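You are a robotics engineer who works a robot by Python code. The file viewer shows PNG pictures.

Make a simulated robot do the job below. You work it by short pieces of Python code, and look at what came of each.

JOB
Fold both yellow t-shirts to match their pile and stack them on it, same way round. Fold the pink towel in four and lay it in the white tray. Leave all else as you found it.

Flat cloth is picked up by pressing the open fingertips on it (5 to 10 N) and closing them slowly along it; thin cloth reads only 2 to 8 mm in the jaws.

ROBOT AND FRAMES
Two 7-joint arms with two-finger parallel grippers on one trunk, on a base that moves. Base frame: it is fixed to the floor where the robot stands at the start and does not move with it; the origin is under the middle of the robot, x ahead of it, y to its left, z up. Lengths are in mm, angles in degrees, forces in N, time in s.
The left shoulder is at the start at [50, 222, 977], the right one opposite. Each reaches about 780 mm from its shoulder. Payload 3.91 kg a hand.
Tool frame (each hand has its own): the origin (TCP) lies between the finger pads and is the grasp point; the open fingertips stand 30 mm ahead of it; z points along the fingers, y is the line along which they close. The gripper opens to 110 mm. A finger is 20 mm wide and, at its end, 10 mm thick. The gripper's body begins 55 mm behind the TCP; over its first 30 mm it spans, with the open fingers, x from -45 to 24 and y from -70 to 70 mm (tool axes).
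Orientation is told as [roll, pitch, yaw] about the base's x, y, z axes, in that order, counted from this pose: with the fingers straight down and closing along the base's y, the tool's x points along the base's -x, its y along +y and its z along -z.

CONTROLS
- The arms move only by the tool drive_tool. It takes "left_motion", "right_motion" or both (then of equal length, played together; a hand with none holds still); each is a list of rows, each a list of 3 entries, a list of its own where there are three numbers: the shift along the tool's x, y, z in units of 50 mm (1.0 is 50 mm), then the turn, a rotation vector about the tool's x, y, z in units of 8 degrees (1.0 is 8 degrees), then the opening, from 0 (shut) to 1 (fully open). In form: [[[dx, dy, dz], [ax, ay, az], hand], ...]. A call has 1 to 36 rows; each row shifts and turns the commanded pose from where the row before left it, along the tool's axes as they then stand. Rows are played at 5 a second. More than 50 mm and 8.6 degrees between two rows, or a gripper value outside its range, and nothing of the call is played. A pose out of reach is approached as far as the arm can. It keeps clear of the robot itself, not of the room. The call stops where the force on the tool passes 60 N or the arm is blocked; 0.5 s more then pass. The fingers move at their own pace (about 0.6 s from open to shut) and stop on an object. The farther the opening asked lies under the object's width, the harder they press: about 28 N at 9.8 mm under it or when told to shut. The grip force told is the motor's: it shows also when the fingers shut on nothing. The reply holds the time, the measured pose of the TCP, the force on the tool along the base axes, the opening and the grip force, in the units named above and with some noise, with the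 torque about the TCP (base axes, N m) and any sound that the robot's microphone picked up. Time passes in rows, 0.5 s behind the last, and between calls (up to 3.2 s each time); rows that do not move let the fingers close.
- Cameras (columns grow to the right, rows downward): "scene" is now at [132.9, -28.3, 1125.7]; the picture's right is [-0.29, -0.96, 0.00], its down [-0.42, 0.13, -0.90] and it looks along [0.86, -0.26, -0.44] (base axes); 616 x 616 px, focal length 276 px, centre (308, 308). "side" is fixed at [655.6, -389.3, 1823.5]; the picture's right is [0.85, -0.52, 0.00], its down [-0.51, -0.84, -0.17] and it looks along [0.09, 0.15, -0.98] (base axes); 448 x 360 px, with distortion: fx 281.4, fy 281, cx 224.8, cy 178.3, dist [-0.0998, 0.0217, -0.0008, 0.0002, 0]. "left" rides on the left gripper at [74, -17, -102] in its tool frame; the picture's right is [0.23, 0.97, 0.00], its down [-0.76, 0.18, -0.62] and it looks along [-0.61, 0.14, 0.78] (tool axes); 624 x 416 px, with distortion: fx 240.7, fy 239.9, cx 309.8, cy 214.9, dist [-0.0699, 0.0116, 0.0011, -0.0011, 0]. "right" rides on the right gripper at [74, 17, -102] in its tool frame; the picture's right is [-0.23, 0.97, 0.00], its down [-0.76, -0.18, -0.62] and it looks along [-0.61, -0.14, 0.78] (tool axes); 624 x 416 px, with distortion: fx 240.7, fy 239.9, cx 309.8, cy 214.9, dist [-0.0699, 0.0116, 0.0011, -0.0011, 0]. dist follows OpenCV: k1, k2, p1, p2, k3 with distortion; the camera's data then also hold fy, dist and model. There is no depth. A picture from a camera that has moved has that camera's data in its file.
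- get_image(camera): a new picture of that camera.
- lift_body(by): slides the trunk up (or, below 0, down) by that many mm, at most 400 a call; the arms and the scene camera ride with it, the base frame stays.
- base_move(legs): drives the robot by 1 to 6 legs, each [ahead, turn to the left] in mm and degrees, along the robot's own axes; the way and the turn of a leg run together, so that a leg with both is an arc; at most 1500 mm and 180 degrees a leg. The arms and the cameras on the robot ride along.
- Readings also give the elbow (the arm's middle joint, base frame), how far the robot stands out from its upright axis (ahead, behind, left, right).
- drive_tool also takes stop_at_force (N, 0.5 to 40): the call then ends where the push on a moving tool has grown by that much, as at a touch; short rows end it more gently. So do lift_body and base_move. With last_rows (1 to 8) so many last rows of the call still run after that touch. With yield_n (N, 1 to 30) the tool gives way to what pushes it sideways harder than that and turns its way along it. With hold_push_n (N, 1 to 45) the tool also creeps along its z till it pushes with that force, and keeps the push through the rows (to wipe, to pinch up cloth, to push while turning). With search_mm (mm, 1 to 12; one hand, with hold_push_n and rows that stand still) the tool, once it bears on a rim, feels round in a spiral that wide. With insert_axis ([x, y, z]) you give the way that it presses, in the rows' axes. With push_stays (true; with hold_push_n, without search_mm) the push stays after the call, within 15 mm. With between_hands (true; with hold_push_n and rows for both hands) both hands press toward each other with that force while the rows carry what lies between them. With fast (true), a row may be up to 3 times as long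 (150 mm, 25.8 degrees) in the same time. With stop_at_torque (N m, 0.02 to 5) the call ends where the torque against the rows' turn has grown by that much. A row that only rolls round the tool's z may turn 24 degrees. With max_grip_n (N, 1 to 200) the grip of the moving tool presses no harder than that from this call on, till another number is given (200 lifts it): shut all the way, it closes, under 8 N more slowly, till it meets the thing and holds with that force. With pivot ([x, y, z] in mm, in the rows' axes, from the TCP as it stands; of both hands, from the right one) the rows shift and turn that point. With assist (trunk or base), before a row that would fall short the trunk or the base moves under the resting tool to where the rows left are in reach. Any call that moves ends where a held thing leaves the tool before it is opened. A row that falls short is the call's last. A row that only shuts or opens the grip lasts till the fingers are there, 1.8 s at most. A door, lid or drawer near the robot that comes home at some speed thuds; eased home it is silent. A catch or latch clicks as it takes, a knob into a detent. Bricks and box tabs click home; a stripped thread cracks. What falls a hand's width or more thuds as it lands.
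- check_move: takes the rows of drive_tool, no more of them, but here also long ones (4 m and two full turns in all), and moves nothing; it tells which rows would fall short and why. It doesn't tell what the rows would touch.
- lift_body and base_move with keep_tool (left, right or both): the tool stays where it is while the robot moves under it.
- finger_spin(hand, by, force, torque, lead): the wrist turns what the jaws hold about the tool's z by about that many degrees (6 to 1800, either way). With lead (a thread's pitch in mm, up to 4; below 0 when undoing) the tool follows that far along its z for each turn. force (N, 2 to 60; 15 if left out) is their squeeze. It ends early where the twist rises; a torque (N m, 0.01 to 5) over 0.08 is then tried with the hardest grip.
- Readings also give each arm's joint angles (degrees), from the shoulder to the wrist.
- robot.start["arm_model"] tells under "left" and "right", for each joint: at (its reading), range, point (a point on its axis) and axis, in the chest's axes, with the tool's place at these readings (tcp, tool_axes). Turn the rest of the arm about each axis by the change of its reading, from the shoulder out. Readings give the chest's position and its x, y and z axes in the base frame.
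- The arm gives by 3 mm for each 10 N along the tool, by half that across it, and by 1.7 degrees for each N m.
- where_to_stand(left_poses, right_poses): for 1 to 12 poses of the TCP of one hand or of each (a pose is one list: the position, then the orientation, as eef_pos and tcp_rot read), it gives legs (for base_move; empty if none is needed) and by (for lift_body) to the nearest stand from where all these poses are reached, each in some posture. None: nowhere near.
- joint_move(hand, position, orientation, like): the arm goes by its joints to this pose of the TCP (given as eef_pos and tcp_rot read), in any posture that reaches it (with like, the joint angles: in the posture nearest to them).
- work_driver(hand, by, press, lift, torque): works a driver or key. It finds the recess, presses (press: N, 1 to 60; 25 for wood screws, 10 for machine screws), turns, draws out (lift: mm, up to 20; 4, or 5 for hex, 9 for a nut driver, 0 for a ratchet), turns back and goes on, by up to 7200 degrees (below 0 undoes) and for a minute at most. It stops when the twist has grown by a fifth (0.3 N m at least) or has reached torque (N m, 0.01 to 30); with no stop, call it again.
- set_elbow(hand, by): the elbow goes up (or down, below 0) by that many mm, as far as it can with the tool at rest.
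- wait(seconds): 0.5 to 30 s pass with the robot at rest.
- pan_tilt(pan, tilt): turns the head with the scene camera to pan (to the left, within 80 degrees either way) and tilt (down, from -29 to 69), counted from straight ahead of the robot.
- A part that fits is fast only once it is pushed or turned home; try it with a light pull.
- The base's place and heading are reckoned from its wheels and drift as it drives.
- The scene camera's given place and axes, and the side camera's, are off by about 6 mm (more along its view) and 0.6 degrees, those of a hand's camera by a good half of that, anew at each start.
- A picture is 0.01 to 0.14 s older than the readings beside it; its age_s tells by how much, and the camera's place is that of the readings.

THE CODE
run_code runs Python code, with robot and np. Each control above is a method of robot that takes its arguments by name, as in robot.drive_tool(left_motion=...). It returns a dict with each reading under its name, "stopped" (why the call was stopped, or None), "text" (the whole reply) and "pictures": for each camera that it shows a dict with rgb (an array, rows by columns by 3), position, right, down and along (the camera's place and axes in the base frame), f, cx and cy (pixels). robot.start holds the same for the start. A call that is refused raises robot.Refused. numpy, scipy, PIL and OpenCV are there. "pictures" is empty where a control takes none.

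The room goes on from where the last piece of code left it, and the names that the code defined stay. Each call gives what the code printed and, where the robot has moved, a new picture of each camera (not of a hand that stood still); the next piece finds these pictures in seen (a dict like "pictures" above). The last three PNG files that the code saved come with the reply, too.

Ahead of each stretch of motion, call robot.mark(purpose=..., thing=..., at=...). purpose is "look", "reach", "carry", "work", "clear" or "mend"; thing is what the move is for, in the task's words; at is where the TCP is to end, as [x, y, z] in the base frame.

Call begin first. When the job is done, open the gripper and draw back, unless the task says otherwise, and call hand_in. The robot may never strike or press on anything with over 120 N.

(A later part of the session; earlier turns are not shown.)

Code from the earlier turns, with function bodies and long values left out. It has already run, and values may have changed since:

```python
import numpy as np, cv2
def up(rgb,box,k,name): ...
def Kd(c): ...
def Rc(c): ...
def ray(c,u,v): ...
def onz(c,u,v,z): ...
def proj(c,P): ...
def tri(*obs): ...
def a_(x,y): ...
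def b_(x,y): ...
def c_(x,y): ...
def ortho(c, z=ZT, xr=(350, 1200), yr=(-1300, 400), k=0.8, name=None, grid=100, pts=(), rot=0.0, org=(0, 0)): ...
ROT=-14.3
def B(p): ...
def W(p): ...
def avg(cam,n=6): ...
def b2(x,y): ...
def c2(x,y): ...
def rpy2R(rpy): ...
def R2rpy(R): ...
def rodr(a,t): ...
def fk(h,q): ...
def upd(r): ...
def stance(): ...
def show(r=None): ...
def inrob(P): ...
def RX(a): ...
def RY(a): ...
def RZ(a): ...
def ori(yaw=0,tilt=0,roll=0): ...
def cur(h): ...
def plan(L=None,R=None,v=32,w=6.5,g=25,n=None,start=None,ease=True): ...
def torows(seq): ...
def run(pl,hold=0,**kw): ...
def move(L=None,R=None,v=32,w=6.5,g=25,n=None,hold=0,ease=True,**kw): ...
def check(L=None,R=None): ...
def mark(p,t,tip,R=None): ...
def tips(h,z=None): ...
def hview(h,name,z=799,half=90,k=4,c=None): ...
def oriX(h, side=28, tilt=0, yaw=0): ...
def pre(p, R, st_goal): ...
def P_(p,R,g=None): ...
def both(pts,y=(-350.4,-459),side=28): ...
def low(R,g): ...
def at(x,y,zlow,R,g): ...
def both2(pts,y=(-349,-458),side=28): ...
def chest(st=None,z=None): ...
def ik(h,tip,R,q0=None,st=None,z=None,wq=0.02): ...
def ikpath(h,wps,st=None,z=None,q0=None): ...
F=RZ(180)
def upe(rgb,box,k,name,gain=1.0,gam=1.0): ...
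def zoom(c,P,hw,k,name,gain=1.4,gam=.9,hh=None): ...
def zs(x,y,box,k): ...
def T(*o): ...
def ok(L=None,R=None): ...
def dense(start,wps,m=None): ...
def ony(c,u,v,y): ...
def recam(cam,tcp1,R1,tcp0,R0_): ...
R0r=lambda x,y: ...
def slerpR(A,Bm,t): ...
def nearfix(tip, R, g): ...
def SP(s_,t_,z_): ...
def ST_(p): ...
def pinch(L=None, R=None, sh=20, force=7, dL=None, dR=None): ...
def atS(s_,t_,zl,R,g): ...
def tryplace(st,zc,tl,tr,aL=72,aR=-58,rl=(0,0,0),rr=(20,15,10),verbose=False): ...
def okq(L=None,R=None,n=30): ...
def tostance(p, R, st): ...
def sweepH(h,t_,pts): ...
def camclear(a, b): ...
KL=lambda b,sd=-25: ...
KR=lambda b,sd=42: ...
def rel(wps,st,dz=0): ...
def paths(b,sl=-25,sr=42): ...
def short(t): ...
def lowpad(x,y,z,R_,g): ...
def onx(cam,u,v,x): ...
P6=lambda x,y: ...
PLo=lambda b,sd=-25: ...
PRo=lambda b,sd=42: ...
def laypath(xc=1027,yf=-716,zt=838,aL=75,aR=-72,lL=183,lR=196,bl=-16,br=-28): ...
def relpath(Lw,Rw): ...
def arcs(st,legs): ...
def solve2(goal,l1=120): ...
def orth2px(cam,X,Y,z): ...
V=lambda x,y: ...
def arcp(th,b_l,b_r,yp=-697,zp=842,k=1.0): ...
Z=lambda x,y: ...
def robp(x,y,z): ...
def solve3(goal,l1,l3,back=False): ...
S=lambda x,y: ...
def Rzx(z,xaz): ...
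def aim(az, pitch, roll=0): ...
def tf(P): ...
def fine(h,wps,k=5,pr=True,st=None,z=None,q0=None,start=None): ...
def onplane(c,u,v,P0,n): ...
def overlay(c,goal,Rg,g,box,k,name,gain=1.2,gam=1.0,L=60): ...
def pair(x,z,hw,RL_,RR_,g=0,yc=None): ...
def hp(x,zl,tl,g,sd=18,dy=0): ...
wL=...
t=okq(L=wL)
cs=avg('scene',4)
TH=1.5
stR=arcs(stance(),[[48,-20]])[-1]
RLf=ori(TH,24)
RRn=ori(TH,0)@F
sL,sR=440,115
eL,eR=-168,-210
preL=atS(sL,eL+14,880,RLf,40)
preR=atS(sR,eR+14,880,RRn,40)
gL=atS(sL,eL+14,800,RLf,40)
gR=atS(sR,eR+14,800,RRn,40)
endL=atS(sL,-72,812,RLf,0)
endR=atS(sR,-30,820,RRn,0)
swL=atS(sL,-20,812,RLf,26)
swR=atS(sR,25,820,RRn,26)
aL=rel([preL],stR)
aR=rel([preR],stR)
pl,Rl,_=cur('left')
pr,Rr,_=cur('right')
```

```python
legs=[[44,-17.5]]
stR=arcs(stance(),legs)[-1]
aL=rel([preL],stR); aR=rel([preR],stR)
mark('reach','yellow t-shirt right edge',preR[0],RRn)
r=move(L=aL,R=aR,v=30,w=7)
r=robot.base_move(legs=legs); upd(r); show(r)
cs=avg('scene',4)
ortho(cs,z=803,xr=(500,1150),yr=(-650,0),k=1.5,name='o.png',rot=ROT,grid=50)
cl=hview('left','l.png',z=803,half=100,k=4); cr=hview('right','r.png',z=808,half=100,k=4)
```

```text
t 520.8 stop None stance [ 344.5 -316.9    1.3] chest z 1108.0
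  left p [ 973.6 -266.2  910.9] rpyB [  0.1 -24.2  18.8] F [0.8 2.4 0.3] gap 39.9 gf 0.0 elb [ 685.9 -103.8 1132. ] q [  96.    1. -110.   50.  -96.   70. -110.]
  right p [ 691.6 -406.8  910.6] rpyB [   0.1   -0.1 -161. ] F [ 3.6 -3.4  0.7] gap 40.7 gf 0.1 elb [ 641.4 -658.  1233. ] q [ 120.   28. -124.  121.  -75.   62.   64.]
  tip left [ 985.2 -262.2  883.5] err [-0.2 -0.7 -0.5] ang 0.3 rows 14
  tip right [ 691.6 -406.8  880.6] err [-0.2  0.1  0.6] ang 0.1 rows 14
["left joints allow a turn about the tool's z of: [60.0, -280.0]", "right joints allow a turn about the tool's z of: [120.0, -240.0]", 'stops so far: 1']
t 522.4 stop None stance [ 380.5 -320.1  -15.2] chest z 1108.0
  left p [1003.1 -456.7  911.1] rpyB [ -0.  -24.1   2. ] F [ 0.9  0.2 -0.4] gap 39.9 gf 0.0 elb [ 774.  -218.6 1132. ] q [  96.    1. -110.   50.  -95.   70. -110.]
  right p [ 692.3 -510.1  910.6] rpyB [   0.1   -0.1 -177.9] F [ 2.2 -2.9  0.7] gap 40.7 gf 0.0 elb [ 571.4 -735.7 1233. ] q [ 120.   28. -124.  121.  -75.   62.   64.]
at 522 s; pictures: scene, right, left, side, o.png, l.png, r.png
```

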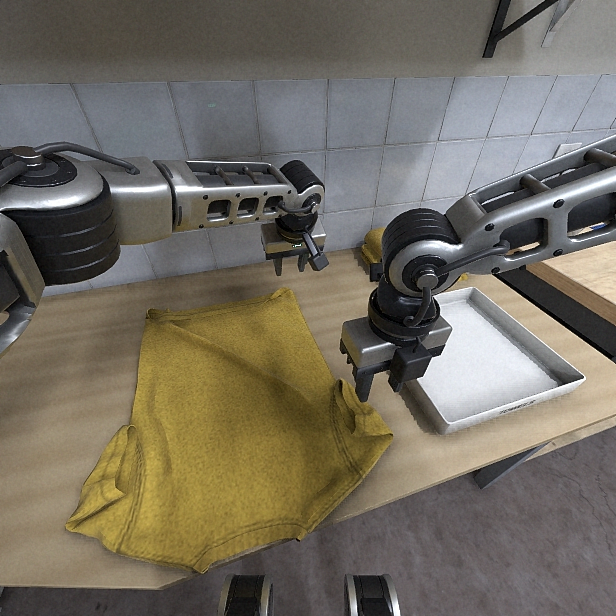

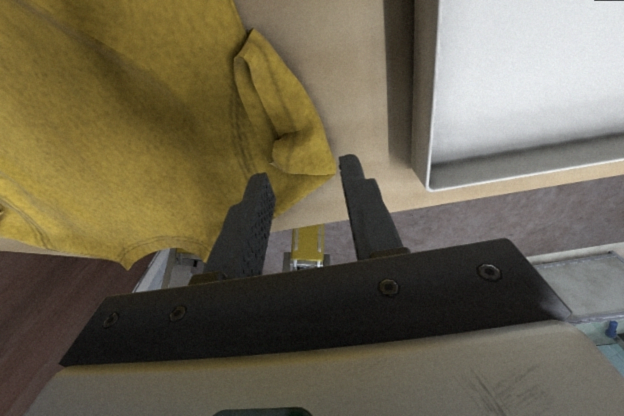

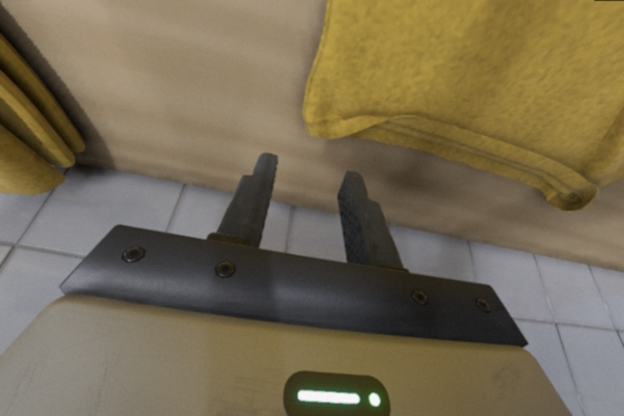

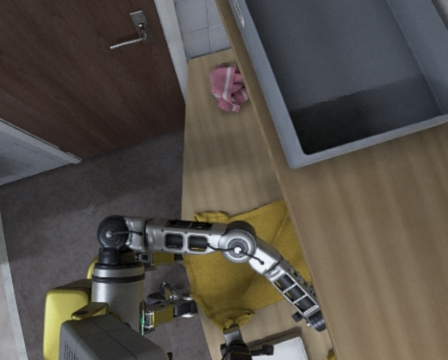

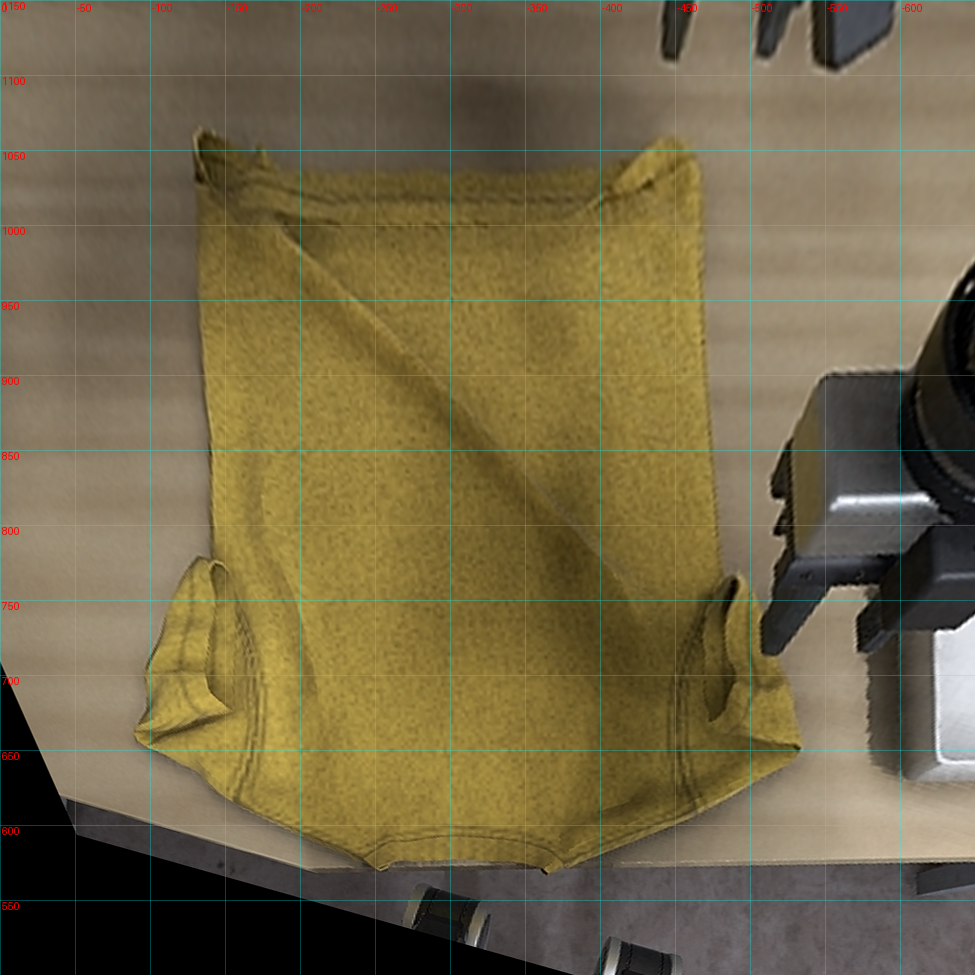

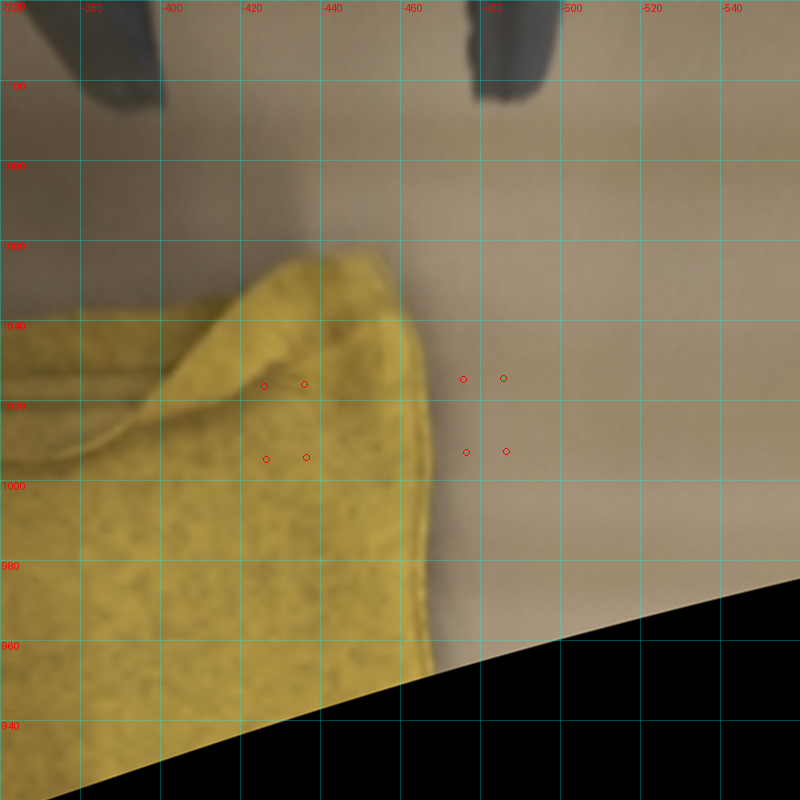

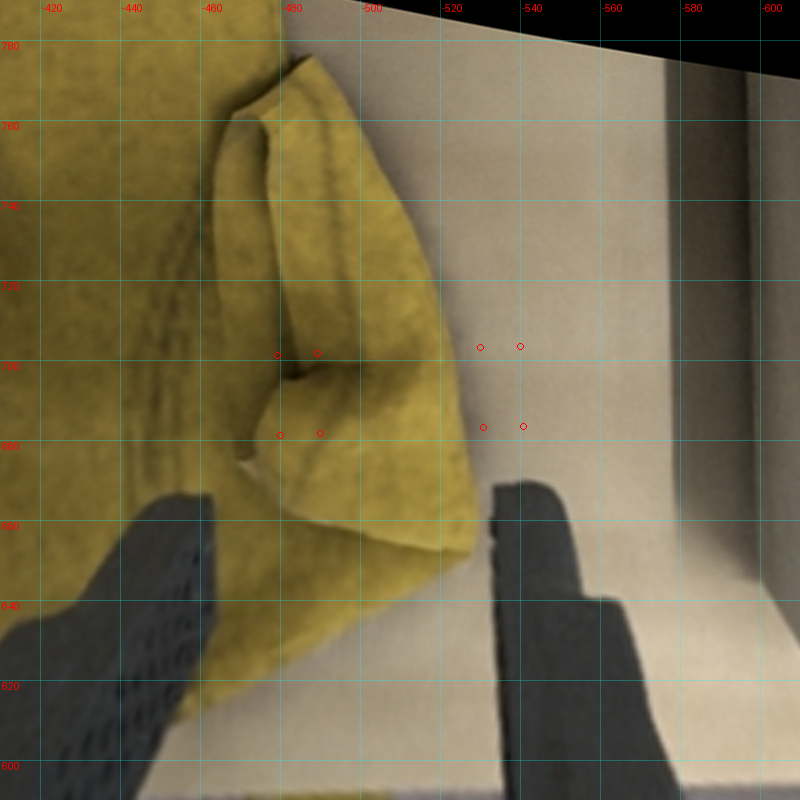

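```python
O=np.array([571.,-310.]); TH=1.5
ty=RZ(TH)@np.array([0,1.,0])
mark('reach','yellow t-shirt right edge',[688,-510,800],RRn)
r=pinch(L=(1019,-453,800,RLf,40),R=(688,-510,801,RRn,40),sh=18,dL=ty,dR=ty)
for h in ('left','right'): print(h,np.round(ST_(cur(h)[0]),1),cur(h)[0][2].round(1))
```

```text
t 524.6 stop None stance [ 380.6 -320.2  -15.3] chest z 1108.5
  left p [1006.8 -452.6  835.4] rpyB [  0.1 -24.1   1.5] F [1.8 0.1 1.1] gap 39.9 gf 0.1 elb [ 771.8 -226.4 1089. ] q [  88.   -1. -113.   44.  -99.   63. -110.]
  right p [ 687.8 -509.5  835.3] rpyB [   0.    -0.1 -178.3] F [ 1.7 -2.5  3. ] gap 40.9 gf 0.1 elb [ 596.6 -733.4 1183. ] q [ 108.   26. -128.  120.  -89.   57.   71.]
  tip left [1019.  -452.3  808. ] err [ 0.   0.7 -0.1] ang 0.1 rows 6
  tip right [ 687.7 -509.5  805.3] err [-0.3  0.5  0.3] ang 0.2 rows 6
["left joints allow a turn about the tool's z of: [60.0, -280.0]", "right joints allow a turn about the tool's z of: [100.0, -240.0]", 'stops so far: 1']
t 526.1 stop None stance [ 380.6 -320.2  -15.3] chest z 1108.5
  left p [1008.6 -453.2  833.1] rpyB [  0.4 -24.4   1.4] F [0.9 0.9 6.6] gap 40.1 gf 0.0 elb [ 769.9 -231.  1086. ] q [  87.   -2. -113.   43.  -99.   62. -111.]
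  right p [ 687.9 -509.7  834.3] rpyB [  -0.3    0.  -178.8] F [ 0.6 -2.1  6.5] gap 40.7 gf 0.0 elb [ 596.9 -734.3 1181. ] q [ 108.   26. -128.  120.  -89.   56.   71.]
  tip left [1021.  -452.7  805.8] err [2.  0.3 1.7] ang 0.5 rows 6
  tip right [ 687.9 -509.5  804.3] err [-0.1  0.5  3.3] ang 0.4 rows 6
['left_mean force: [0.21, 0.86, 8.64]', 'right_mean force: [0.3, -1.88, 7.55]', "left joints allow a turn about the tool's z of: [60.0, -280.0]", "right joints allow a turn about the tool's z of: [100.0, -240.0]", 'stops so far: 1']
t 528.5 stop None stance [ 380.6 -320.2  -15.3] chest z 1108.5
  left p [1009.  -437.6  833.2] rpyB [ -0.6 -24.3   1.7] F [ 1.8 -1.6  8.7] gap 3.0 gf 27.9 elb [ 777.7 -209.4 1092. ] q [  88.    2. -113.   49. -100.   61. -109.]
  right p [ 688.  -493.6  834.5] rpyB [  -0.1    0.3 -178.8] F [ 2.5 -5.4  6.6] gap 6.1 gf 4.3 elb [ 606.3 -722.6 1181. ] q [ 107.   23. -126.  119.  -90.   57.   74.]
  tip left [1021.3 -437.6  805.9] err [ 0.8 -2.9  0.1] ang 0.9 rows 11
  tip right [ 688.2 -493.6  804.5] err [ 0.8 -2.1  0.2] ang 0.4 rows 11
['left_mean force: [1.12, -1.89, 7.98]', 'right_mean force: [1.17, -5.81, 6.55]', "left joints allow a turn about the tool's z of: [60.0, -280.0]", "right joints allow a turn about the tool's z of: [100.0, -240.0]", 'stops so far: 1']
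left [ 446.8 -139.3] 805.9
right [ 112.4 -186.6] 804.5
at 529 s; pictures: scene, right, left, side
```

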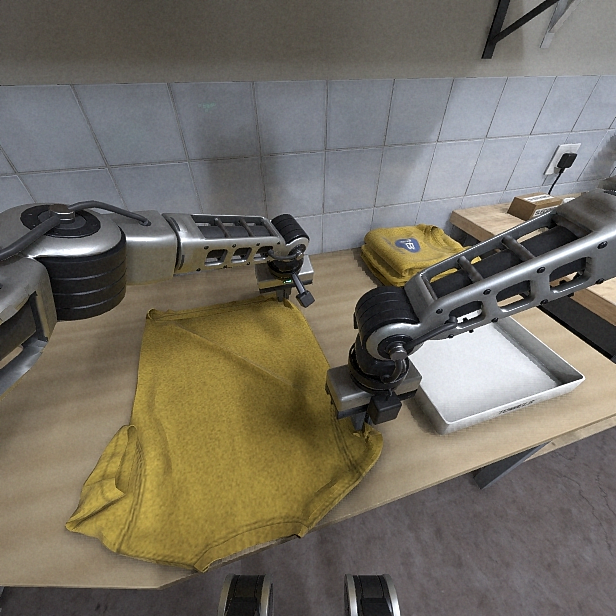

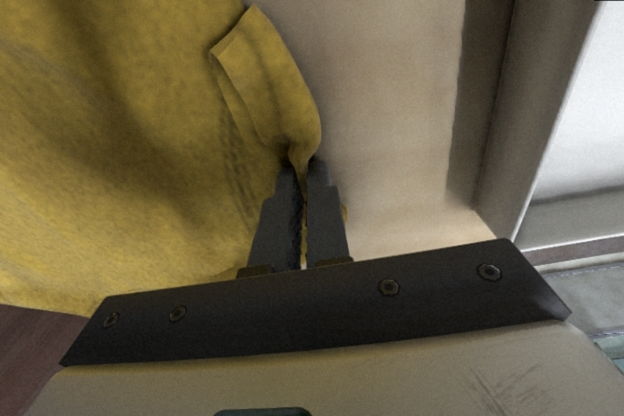

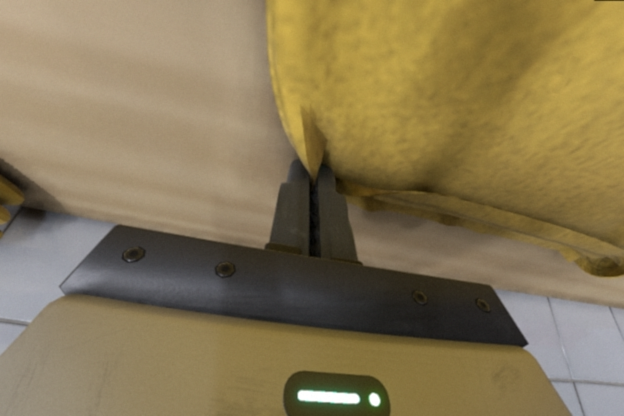

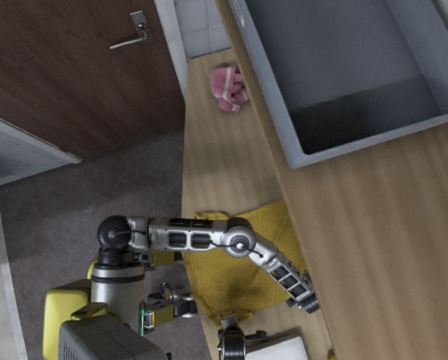

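```python
sL,sR=446.8,112.4
wL=[(SP(sL,t_,z_),RLf,0) for t_,z_ in ((-129,828),(-104,843),(-82,836),(-73,820))]
wR=[(SP(sR,t_,z_),RRn,0) for t_,z_ in ((-163,852),(-104,878),(-54,860),(-28,828))]
t=okq(L=wL,R=wR); print(short(t))
mark('work','yellow t-shirt right side',wR[-1][0],RRn)
r=move(L=wL,R=wR,v=18)
cs=avg('scene',4)
ortho(cs,z=806,xr=(500,1150),yr=(-650,0),k=1.5,name='o.png',rot=ROT,grid=50)
```

```text
every row is in reach
t 531.7 stop None stance [ 380.6 -320.2  -15.3] chest z 1107.9
  left p [1007.2 -369.6  842.9] rpyB [  0.3 -23.5   1.3] F [0.8 0.9 1.4] gap 3.0 gf 27.9 elb [ 790.8 -139.  1113. ] q [  93.   16. -114.   66. -102.   62. -106.]
  right p [ 683.3 -333.7  854.1] rpyB [   0.     0.  -178.2] F [ 0.9 -2.3  1.3] gap 5.3 gf 3.1 elb [ 659.  -585.4 1184. ] q [ 106.   -5. -115.  106.  -80.   60.   87.]
  tip left [1019.1 -369.1  815.4] err [-0.4  2.1 -4.6] ang 0.6 rows 13
  tip right [ 683.3 -333.7  824.1] err [-0.8  1.4 -3.9] ang 0.3 rows 13
["left joints allow a turn about the tool's z of: [60.0, -300.0]", "right joints allow a turn about the tool's z of: [90.0, -260.0]", 'stops so far: 1']
at 532 s; pictures: scene, right, left, side, o.png
```

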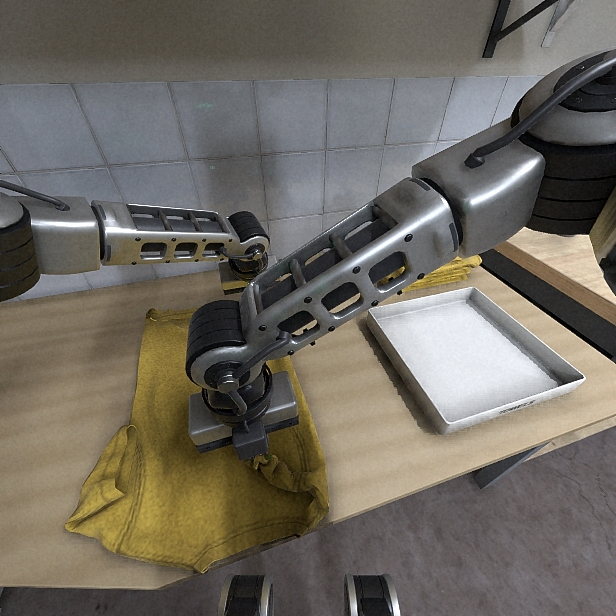

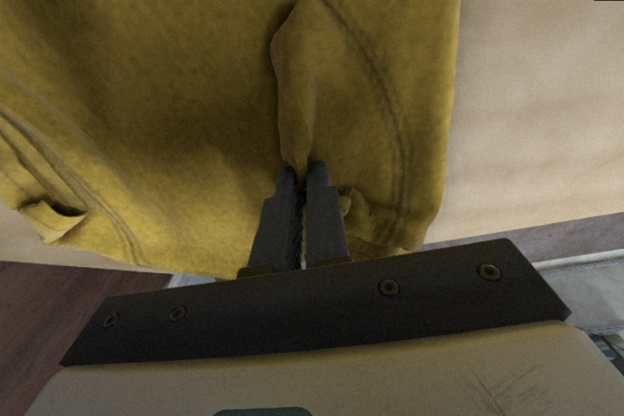

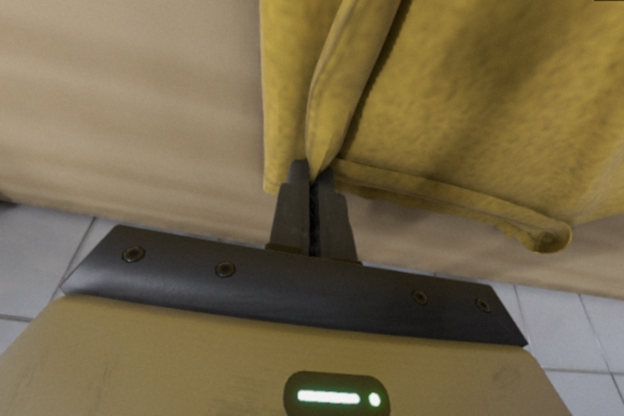

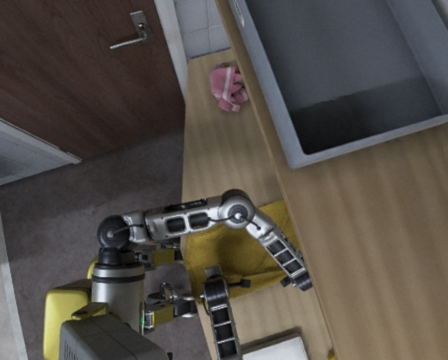

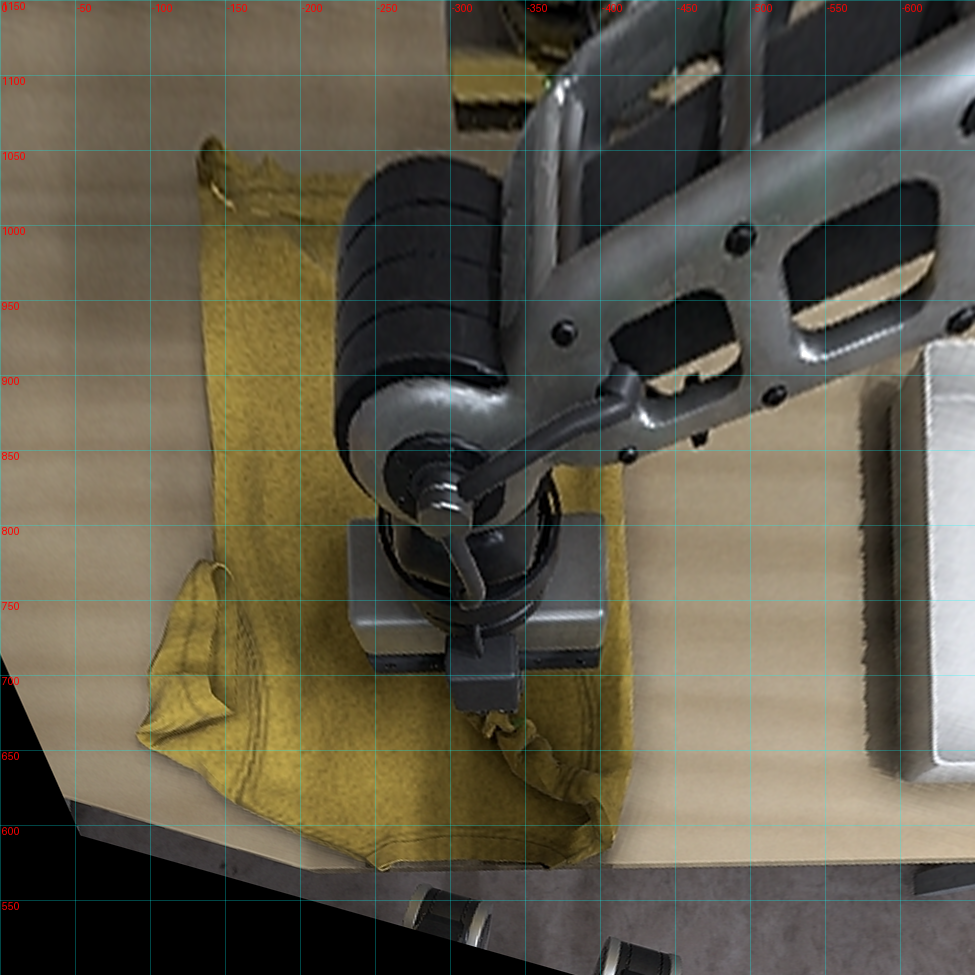

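```python
cl=avg('left',3); cr=avg('right',3)
pts=[SP(s_,-102,0) for s_ in range(0,480,40)]
ortho(cl,z=807,xr=(900,1100),yr=(-460,-100),k=3,name='l.png',rot=ROT,grid=20,pts=pts)
ortho(cr,z=808,xr=(550,800),yr=(-460,-100),k=3,name='r.png',rot=ROT,grid=20,pts=pts)
```

```text
at 532 s; pictures: l.png, r.png
```

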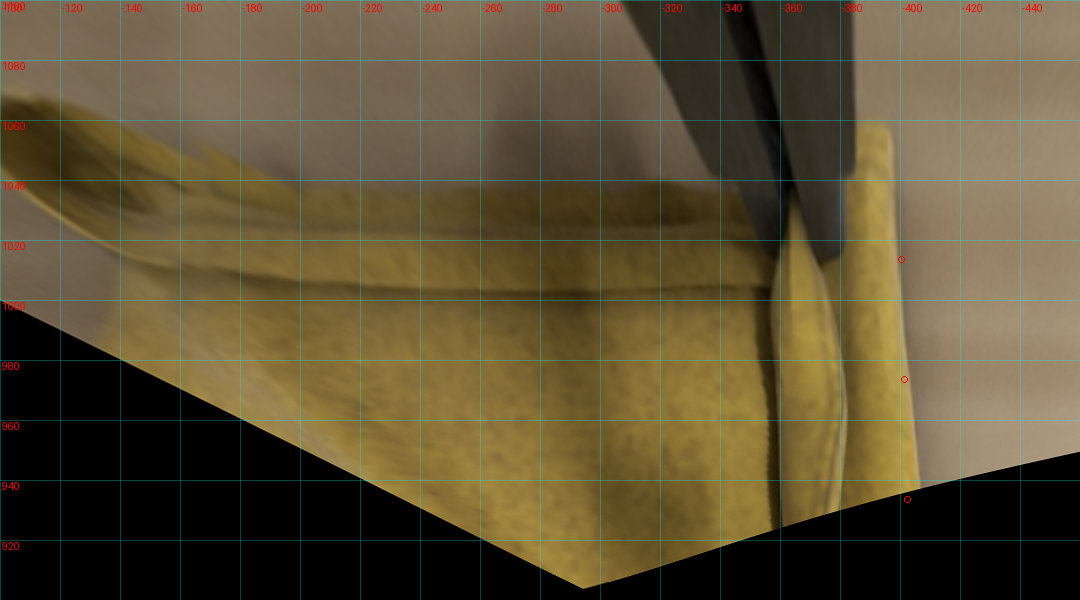

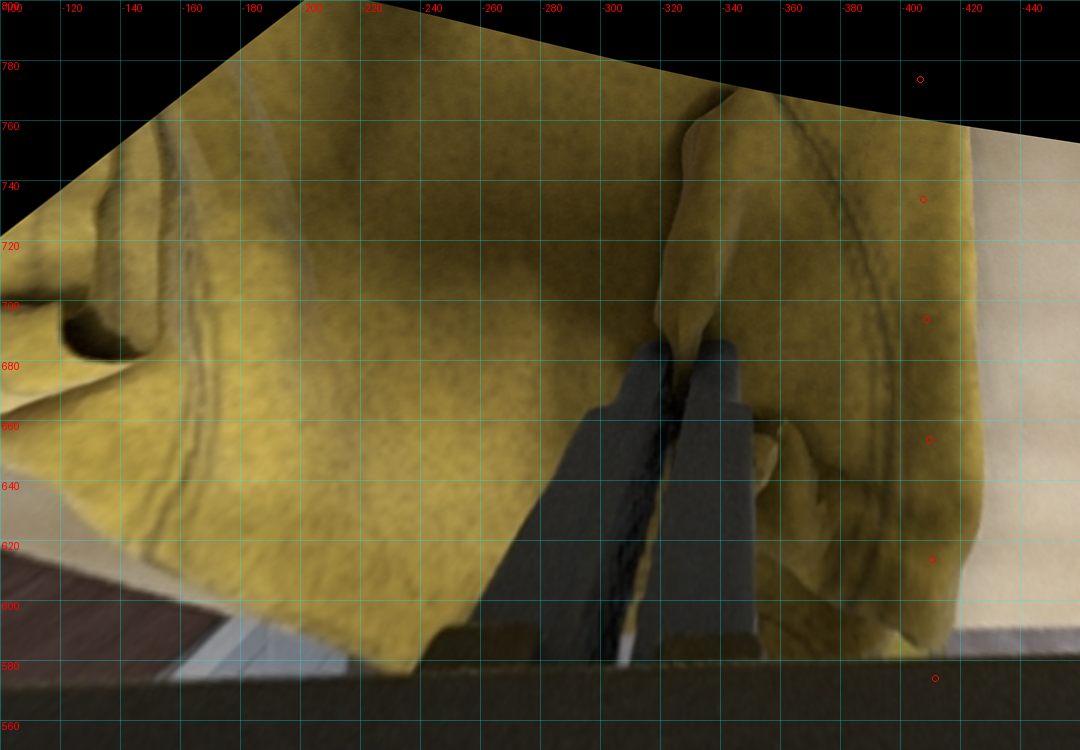

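```python
def off(w,dz=4): return (np.array(w[0],float),w[1],w[2])
pl,_,_=cur('left'); pr,_,_=cur('right')
wR0=[(SP(sR,-3,823),RRn,0)]
wL1=[atS(sL,-60,811,RLf,24),atS(sL,-36,811,RLf,26),atS(sL,-16,816,RLf,26),atS(sL,-8,862,RLf,34)]
wR1=[atS(sR,8,820,RRn,26),atS(sR,30,820,RRn,26),atS(sR,44,825,RRn,26),atS(sR,30,872,RRn,34)]
t=okq(L=[(pl,RLf,0)]+wL1,R=wR0+wR1); print(short(t))
if t.startswith('every'):
    r=move(R=wR0,v=14)
    mark('clear','yellow t-shirt right side',wR1[-1][0],RRn)
    r=move(L=wL1,R=wR1,v=14,g=10)
    cl=avg('left',3); cr=avg('right',3)
    ortho(cl,z=807,xr=(900,1100),yr=(-460,-100),k=3,name='l.png',rot=ROT,grid=20,pts=pts)
    ortho(cr,z=808,xr=(550,800),yr=(-460,-100),k=3,name='r.png',rot=ROT,grid=20,pts=pts)
```

```text
every row is in reach
t 532.7 stop None stance [ 380.6 -320.2  -15.3] chest z 1107.9
  left p [1007.2 -369.7  842.6] rpyB [  0.3 -23.5   1.3] F [1.  1.  1.4] gap 3.0 gf 28.2 elb [ 791.1 -139.9 1113. ] q [  93.   16. -114.   66. -102.   62. -106.]
  right p [ 683.3 -310.   853.2] rpyB [   0.     0.  -178.7] F [ 1.4 -3.2  0.1] gap 5.5 gf 2.8 elb [ 662.8 -563.8 1178. ] q [ 106.   -9. -114.  102.  -79.   61.   88.]
  tip right [ 683.3 -310.   823.2] err [-0.1  0.   0.2] ang 0.2 rows 3
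["right joints allow a turn about the tool's z of: [90.0, -260.0]", 'stops so far: 1']
t 535.4 stop None stance [ 380.6 -320.2  -15.3] chest z 1107.9
  left p [1005.9 -307.   893.5] rpyB [ -0.  -24.3   1.3] F [ 0.9  0.1 -0.6] gap 33.2 gf 0.0 elb [ 784.   -71.6 1147. ] q [ 100.   29. -114.   80. -102.   64. -107.]
  right p [ 682.8 -277.   901.8] rpyB [   0.     0.  -178.4] F [ 1.  -1.2 -1. ] gap 32.3 gf 0.2 elb [ 658.1 -545.3 1196.1] q [ 109.  -12. -107.   98.  -73.   68.   87.]
  tip left [1018.2 -306.7  866.2] err [ 0.4 -0.4  0.1] ang 0.4 rows 11
  tip right [ 682.8 -277.   871.8] err [ 0.2  0.  -0.2] ang 0.1 rows 11
["left joints allow a turn about the tool's z of: [60.0, -280.0]", "right joints allow a turn about the tool's z of: [90.0, -260.0]", 'stops so far: 1']
at 535 s; pictures: scene, right, left, side, l.png, r.png
```

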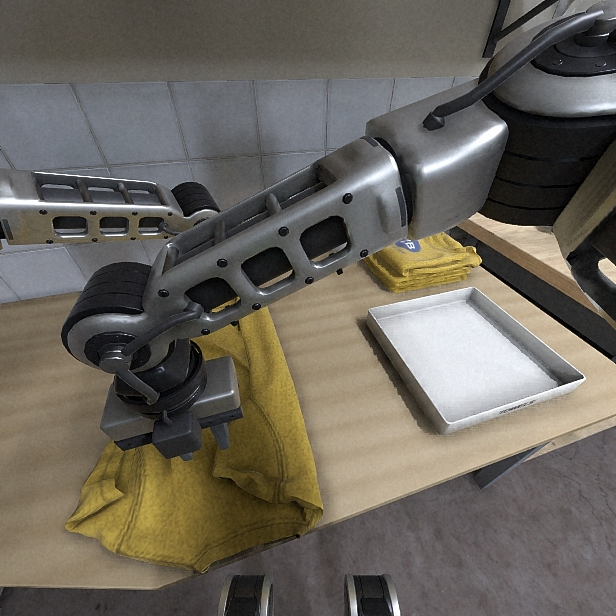

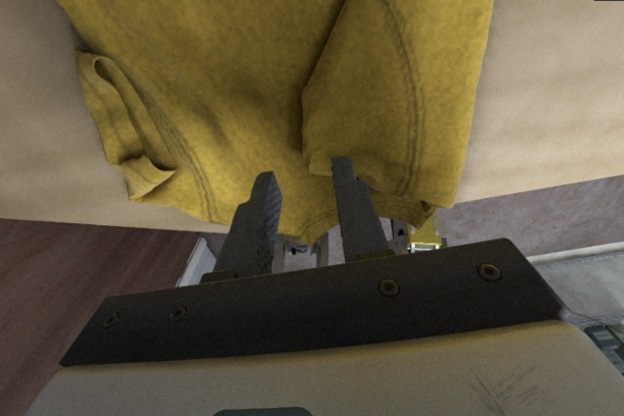

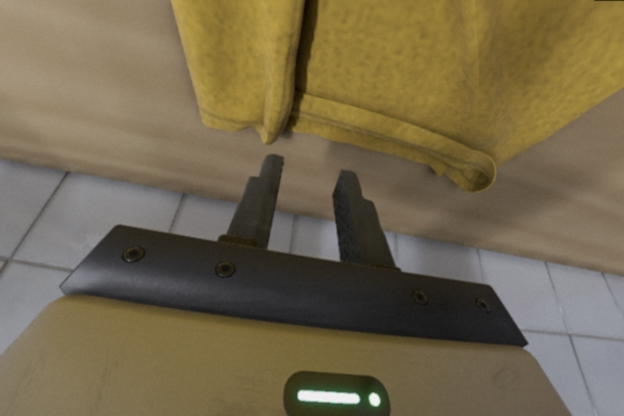

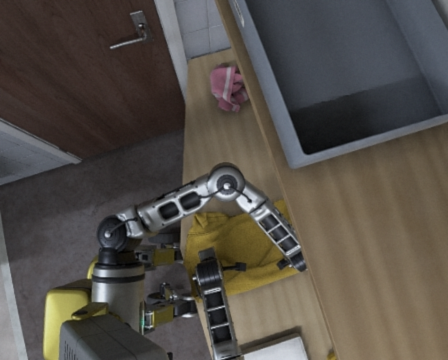

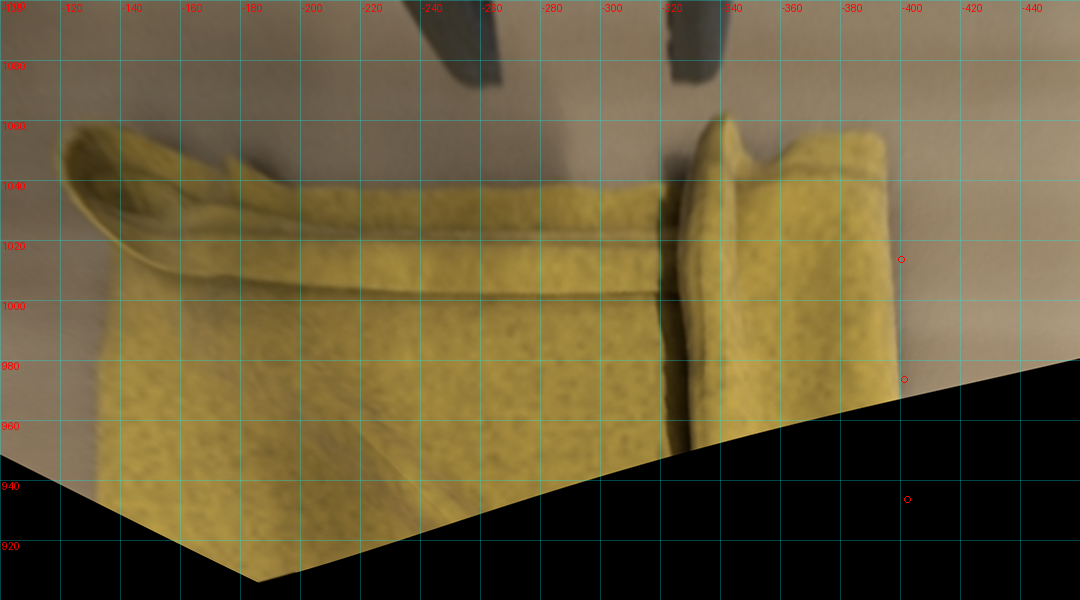

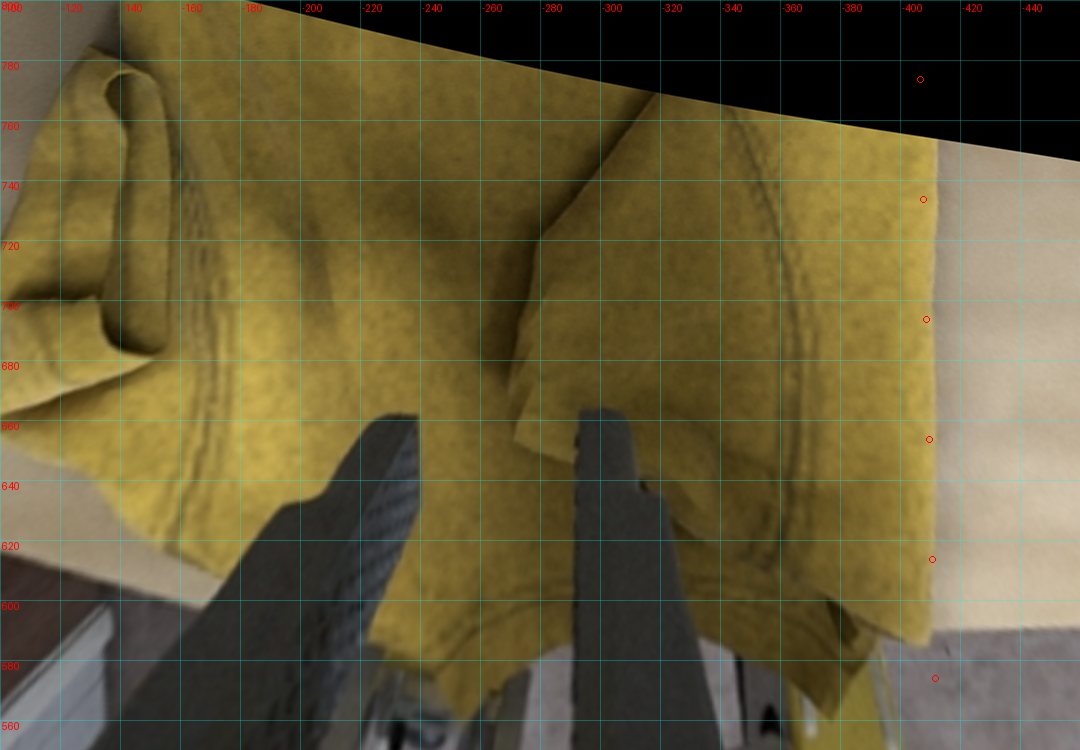

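```python
legs=[[12,36]]; stL=arcs(stance(),legs)[-1]; print(stL)
RRf=ori(TH,24)@F; RLn=ori(TH,0)
sR,sL=438,118
preR=atS(sR,154,880,RRf,40); preL=atS(sL,196,880,RLn,40)
gR=atS(sR,154,800,RRf,40); gL=atS(sL,196,800,RLn,40)
swR=atS(sR,15,812,RRf,26); swL=atS(sL,-45,825,RLn,26)
fine('right',[preR,gR,swR],st=stL,start=preR[:2],k=4); fine('left',[preL,gL,swL],st=stL,start=preL[:2],k=4)
aL=rel([preL],stL)[0]; aR=rel([preR],stL)[0]; print(aL[0],aR[0])
pl,Rl,_=cur('left'); pr,Rr,_=cur('right')
mL=(robp(520,215,900),slerpR(Rl,aL[1],.5),40); mR=(robp(440,-90,900),slerpR(Rr,aR[1],.5),40)
P=plan([mL,aL],[mR,aR],v=30,w=7)
print([camclear(a,b) for a,b in zip(P['left'],P['right'])])
print(short(okq(L=[mL,aL]+rel([gL,swL],stL),R=[mR,aR]+rel([gR,swR],stL),n=36)))
```

```text
[ 392.4 -319.7   20.7]
[1005. -145.  884.] q [ 102.    1. -122.   55.  -85.   64.   74.] err 0.0 0.0 elb [ 788. -395. 1161.] wr [ 915. -147. 1085.]
[1005. -145.  804.] q [  93.   -2. -125.   50.  -88.   58.   76.] err 0.0 0.0 elb [ 787. -382. 1114.] wr [ 915. -147. 1005.]
[1008. -284.  816.] q [ 105.   23. -132.   82.  -97.   51.   84.] err 0.0 0.0 elb [ 810. -508. 1166.] wr [ 919. -286. 1017.]
[ 684. -111.  880.] q [ 106.   33. -109.  121.  -83.   75. -114.] err 0.0 0.0 elb [ 545.  131. 1173.] wr [ 684. -111. 1100.]
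[ 684. -111.  800.] q [  97.   30. -116.  118.  -95.   68. -112.] err 0.0 0.0 elb [ 561.  125. 1131.] wr [ 684. -111. 1020.]
[ 690. -352.  825.] q [  94.  -13. -104.   96.  -88.   75.  -91.] err 0.0 0.0 elb [ 658.  -75. 1121.] wr [ 690. -352. 1045.]
[ 739.  -322.7  880. ] [ 979.  -538.6  884.1]
[np.float64(89.7), np.float64(84.5), np.float64(83.1), np.float64(93.1), np.float64(111.7), np.float64(128.1), np.float64(133.1), np.float64(144.6), np.float64(160.6), np.float64(178.4), np.float64(188.4), np.float64(177.3), np.float64(169.7), np.float64(172.7), np.float64(186.1), np.float64(208.2), np.float64(222.2), np.float64(237.9), np.float64(247.6)]
every row is in reach
at 535 s; pictures: scene, side
```

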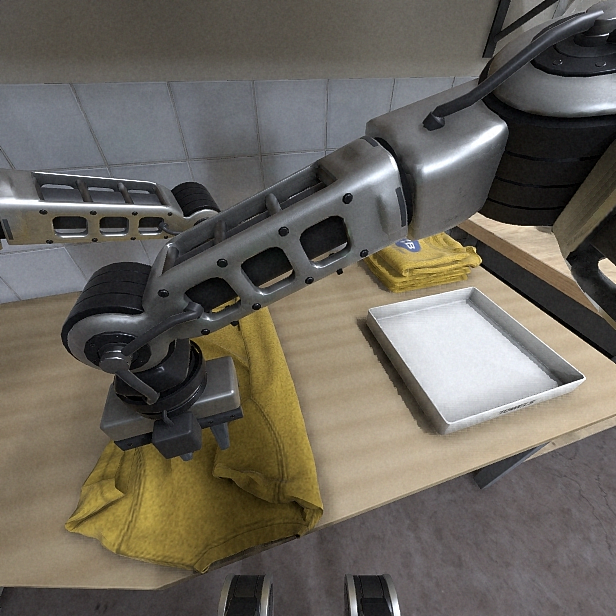

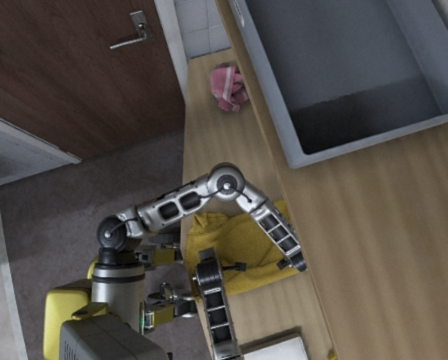

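```python
mark('reach','yellow t-shirt left edge',preL[0],RLn)
r=move(L=[mL,aL],R=[mR,aR],v=32,w=7)
r=robot.base_move(legs=legs); upd(r); show(r)
cs=avg('scene',4)
ortho(cs,z=804,xr=(500,1150),yr=(-650,0),k=1.5,name='o.png',rot=ROT,grid=50)
cl=hview('left','l.png',z=808,half=100,k=4); cr=hview('right','r.png',z=804,half=100,k=4)
```

```text
t 539.2 stop None stance [ 380.6 -320.2  -15.3] chest z 1108.0
  left p [ 738.3 -324.2  910.5] rpyB [  0.3   0.2 -34.2] F [2.1 0.3 0.7] gap 39.1 gf 0.0 elb [ 773.2  -49.6 1177. ] q [ 107.   33. -110.  122.  -83.   74. -113.]
  right p [ 968.7 -532.   910.4] rpyB [  0.4  23.6 145.8] F [-0.1 -1.5 -0.7] gap 38.4 gf 0.1 elb [ 658.9 -617.4 1158. ] q [ 102.    1. -120.   55.  -86.   66.   74.]
  tip left [ 738.3 -324.   880.5] err [-0.7 -1.3  0.5] ang 0.5 rows 17
  tip right [ 978.5 -538.9  882.9] err [-0.4 -0.4 -1.2] ang 0.6 rows 17
["left joints allow a turn about the tool's z of: [60.0, -300.0]", "right joints allow a turn about the tool's z of: [100.0, -240.0]", 'stops so far: 1']
t 541.4 stop None stance [ 396.7 -324.4   20. ] chest z 1108.0
  left p [ 685.2 -117.4  910.9] rpyB [0.2 0.3 1.3] F [ 0.5  0.6 -0.1] gap 39.1 gf 0.0 elb [ 552.9  126.5 1177. ] q [ 107.   33. -110.  122.  -83.   74. -113.]
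  right p [ 992.7 -154.   910.6] rpyB [   0.4   23.7 -178.7] F [ 1.2  0.9 -0.1] gap 38.4 gf 0.0 elb [ 791.1 -403.1 1159.1] q [ 102.    1. -120.   55.  -86.   65.   74.]
at 541 s; pictures: scene, right, left, side, o.png, l.png, r.png
```

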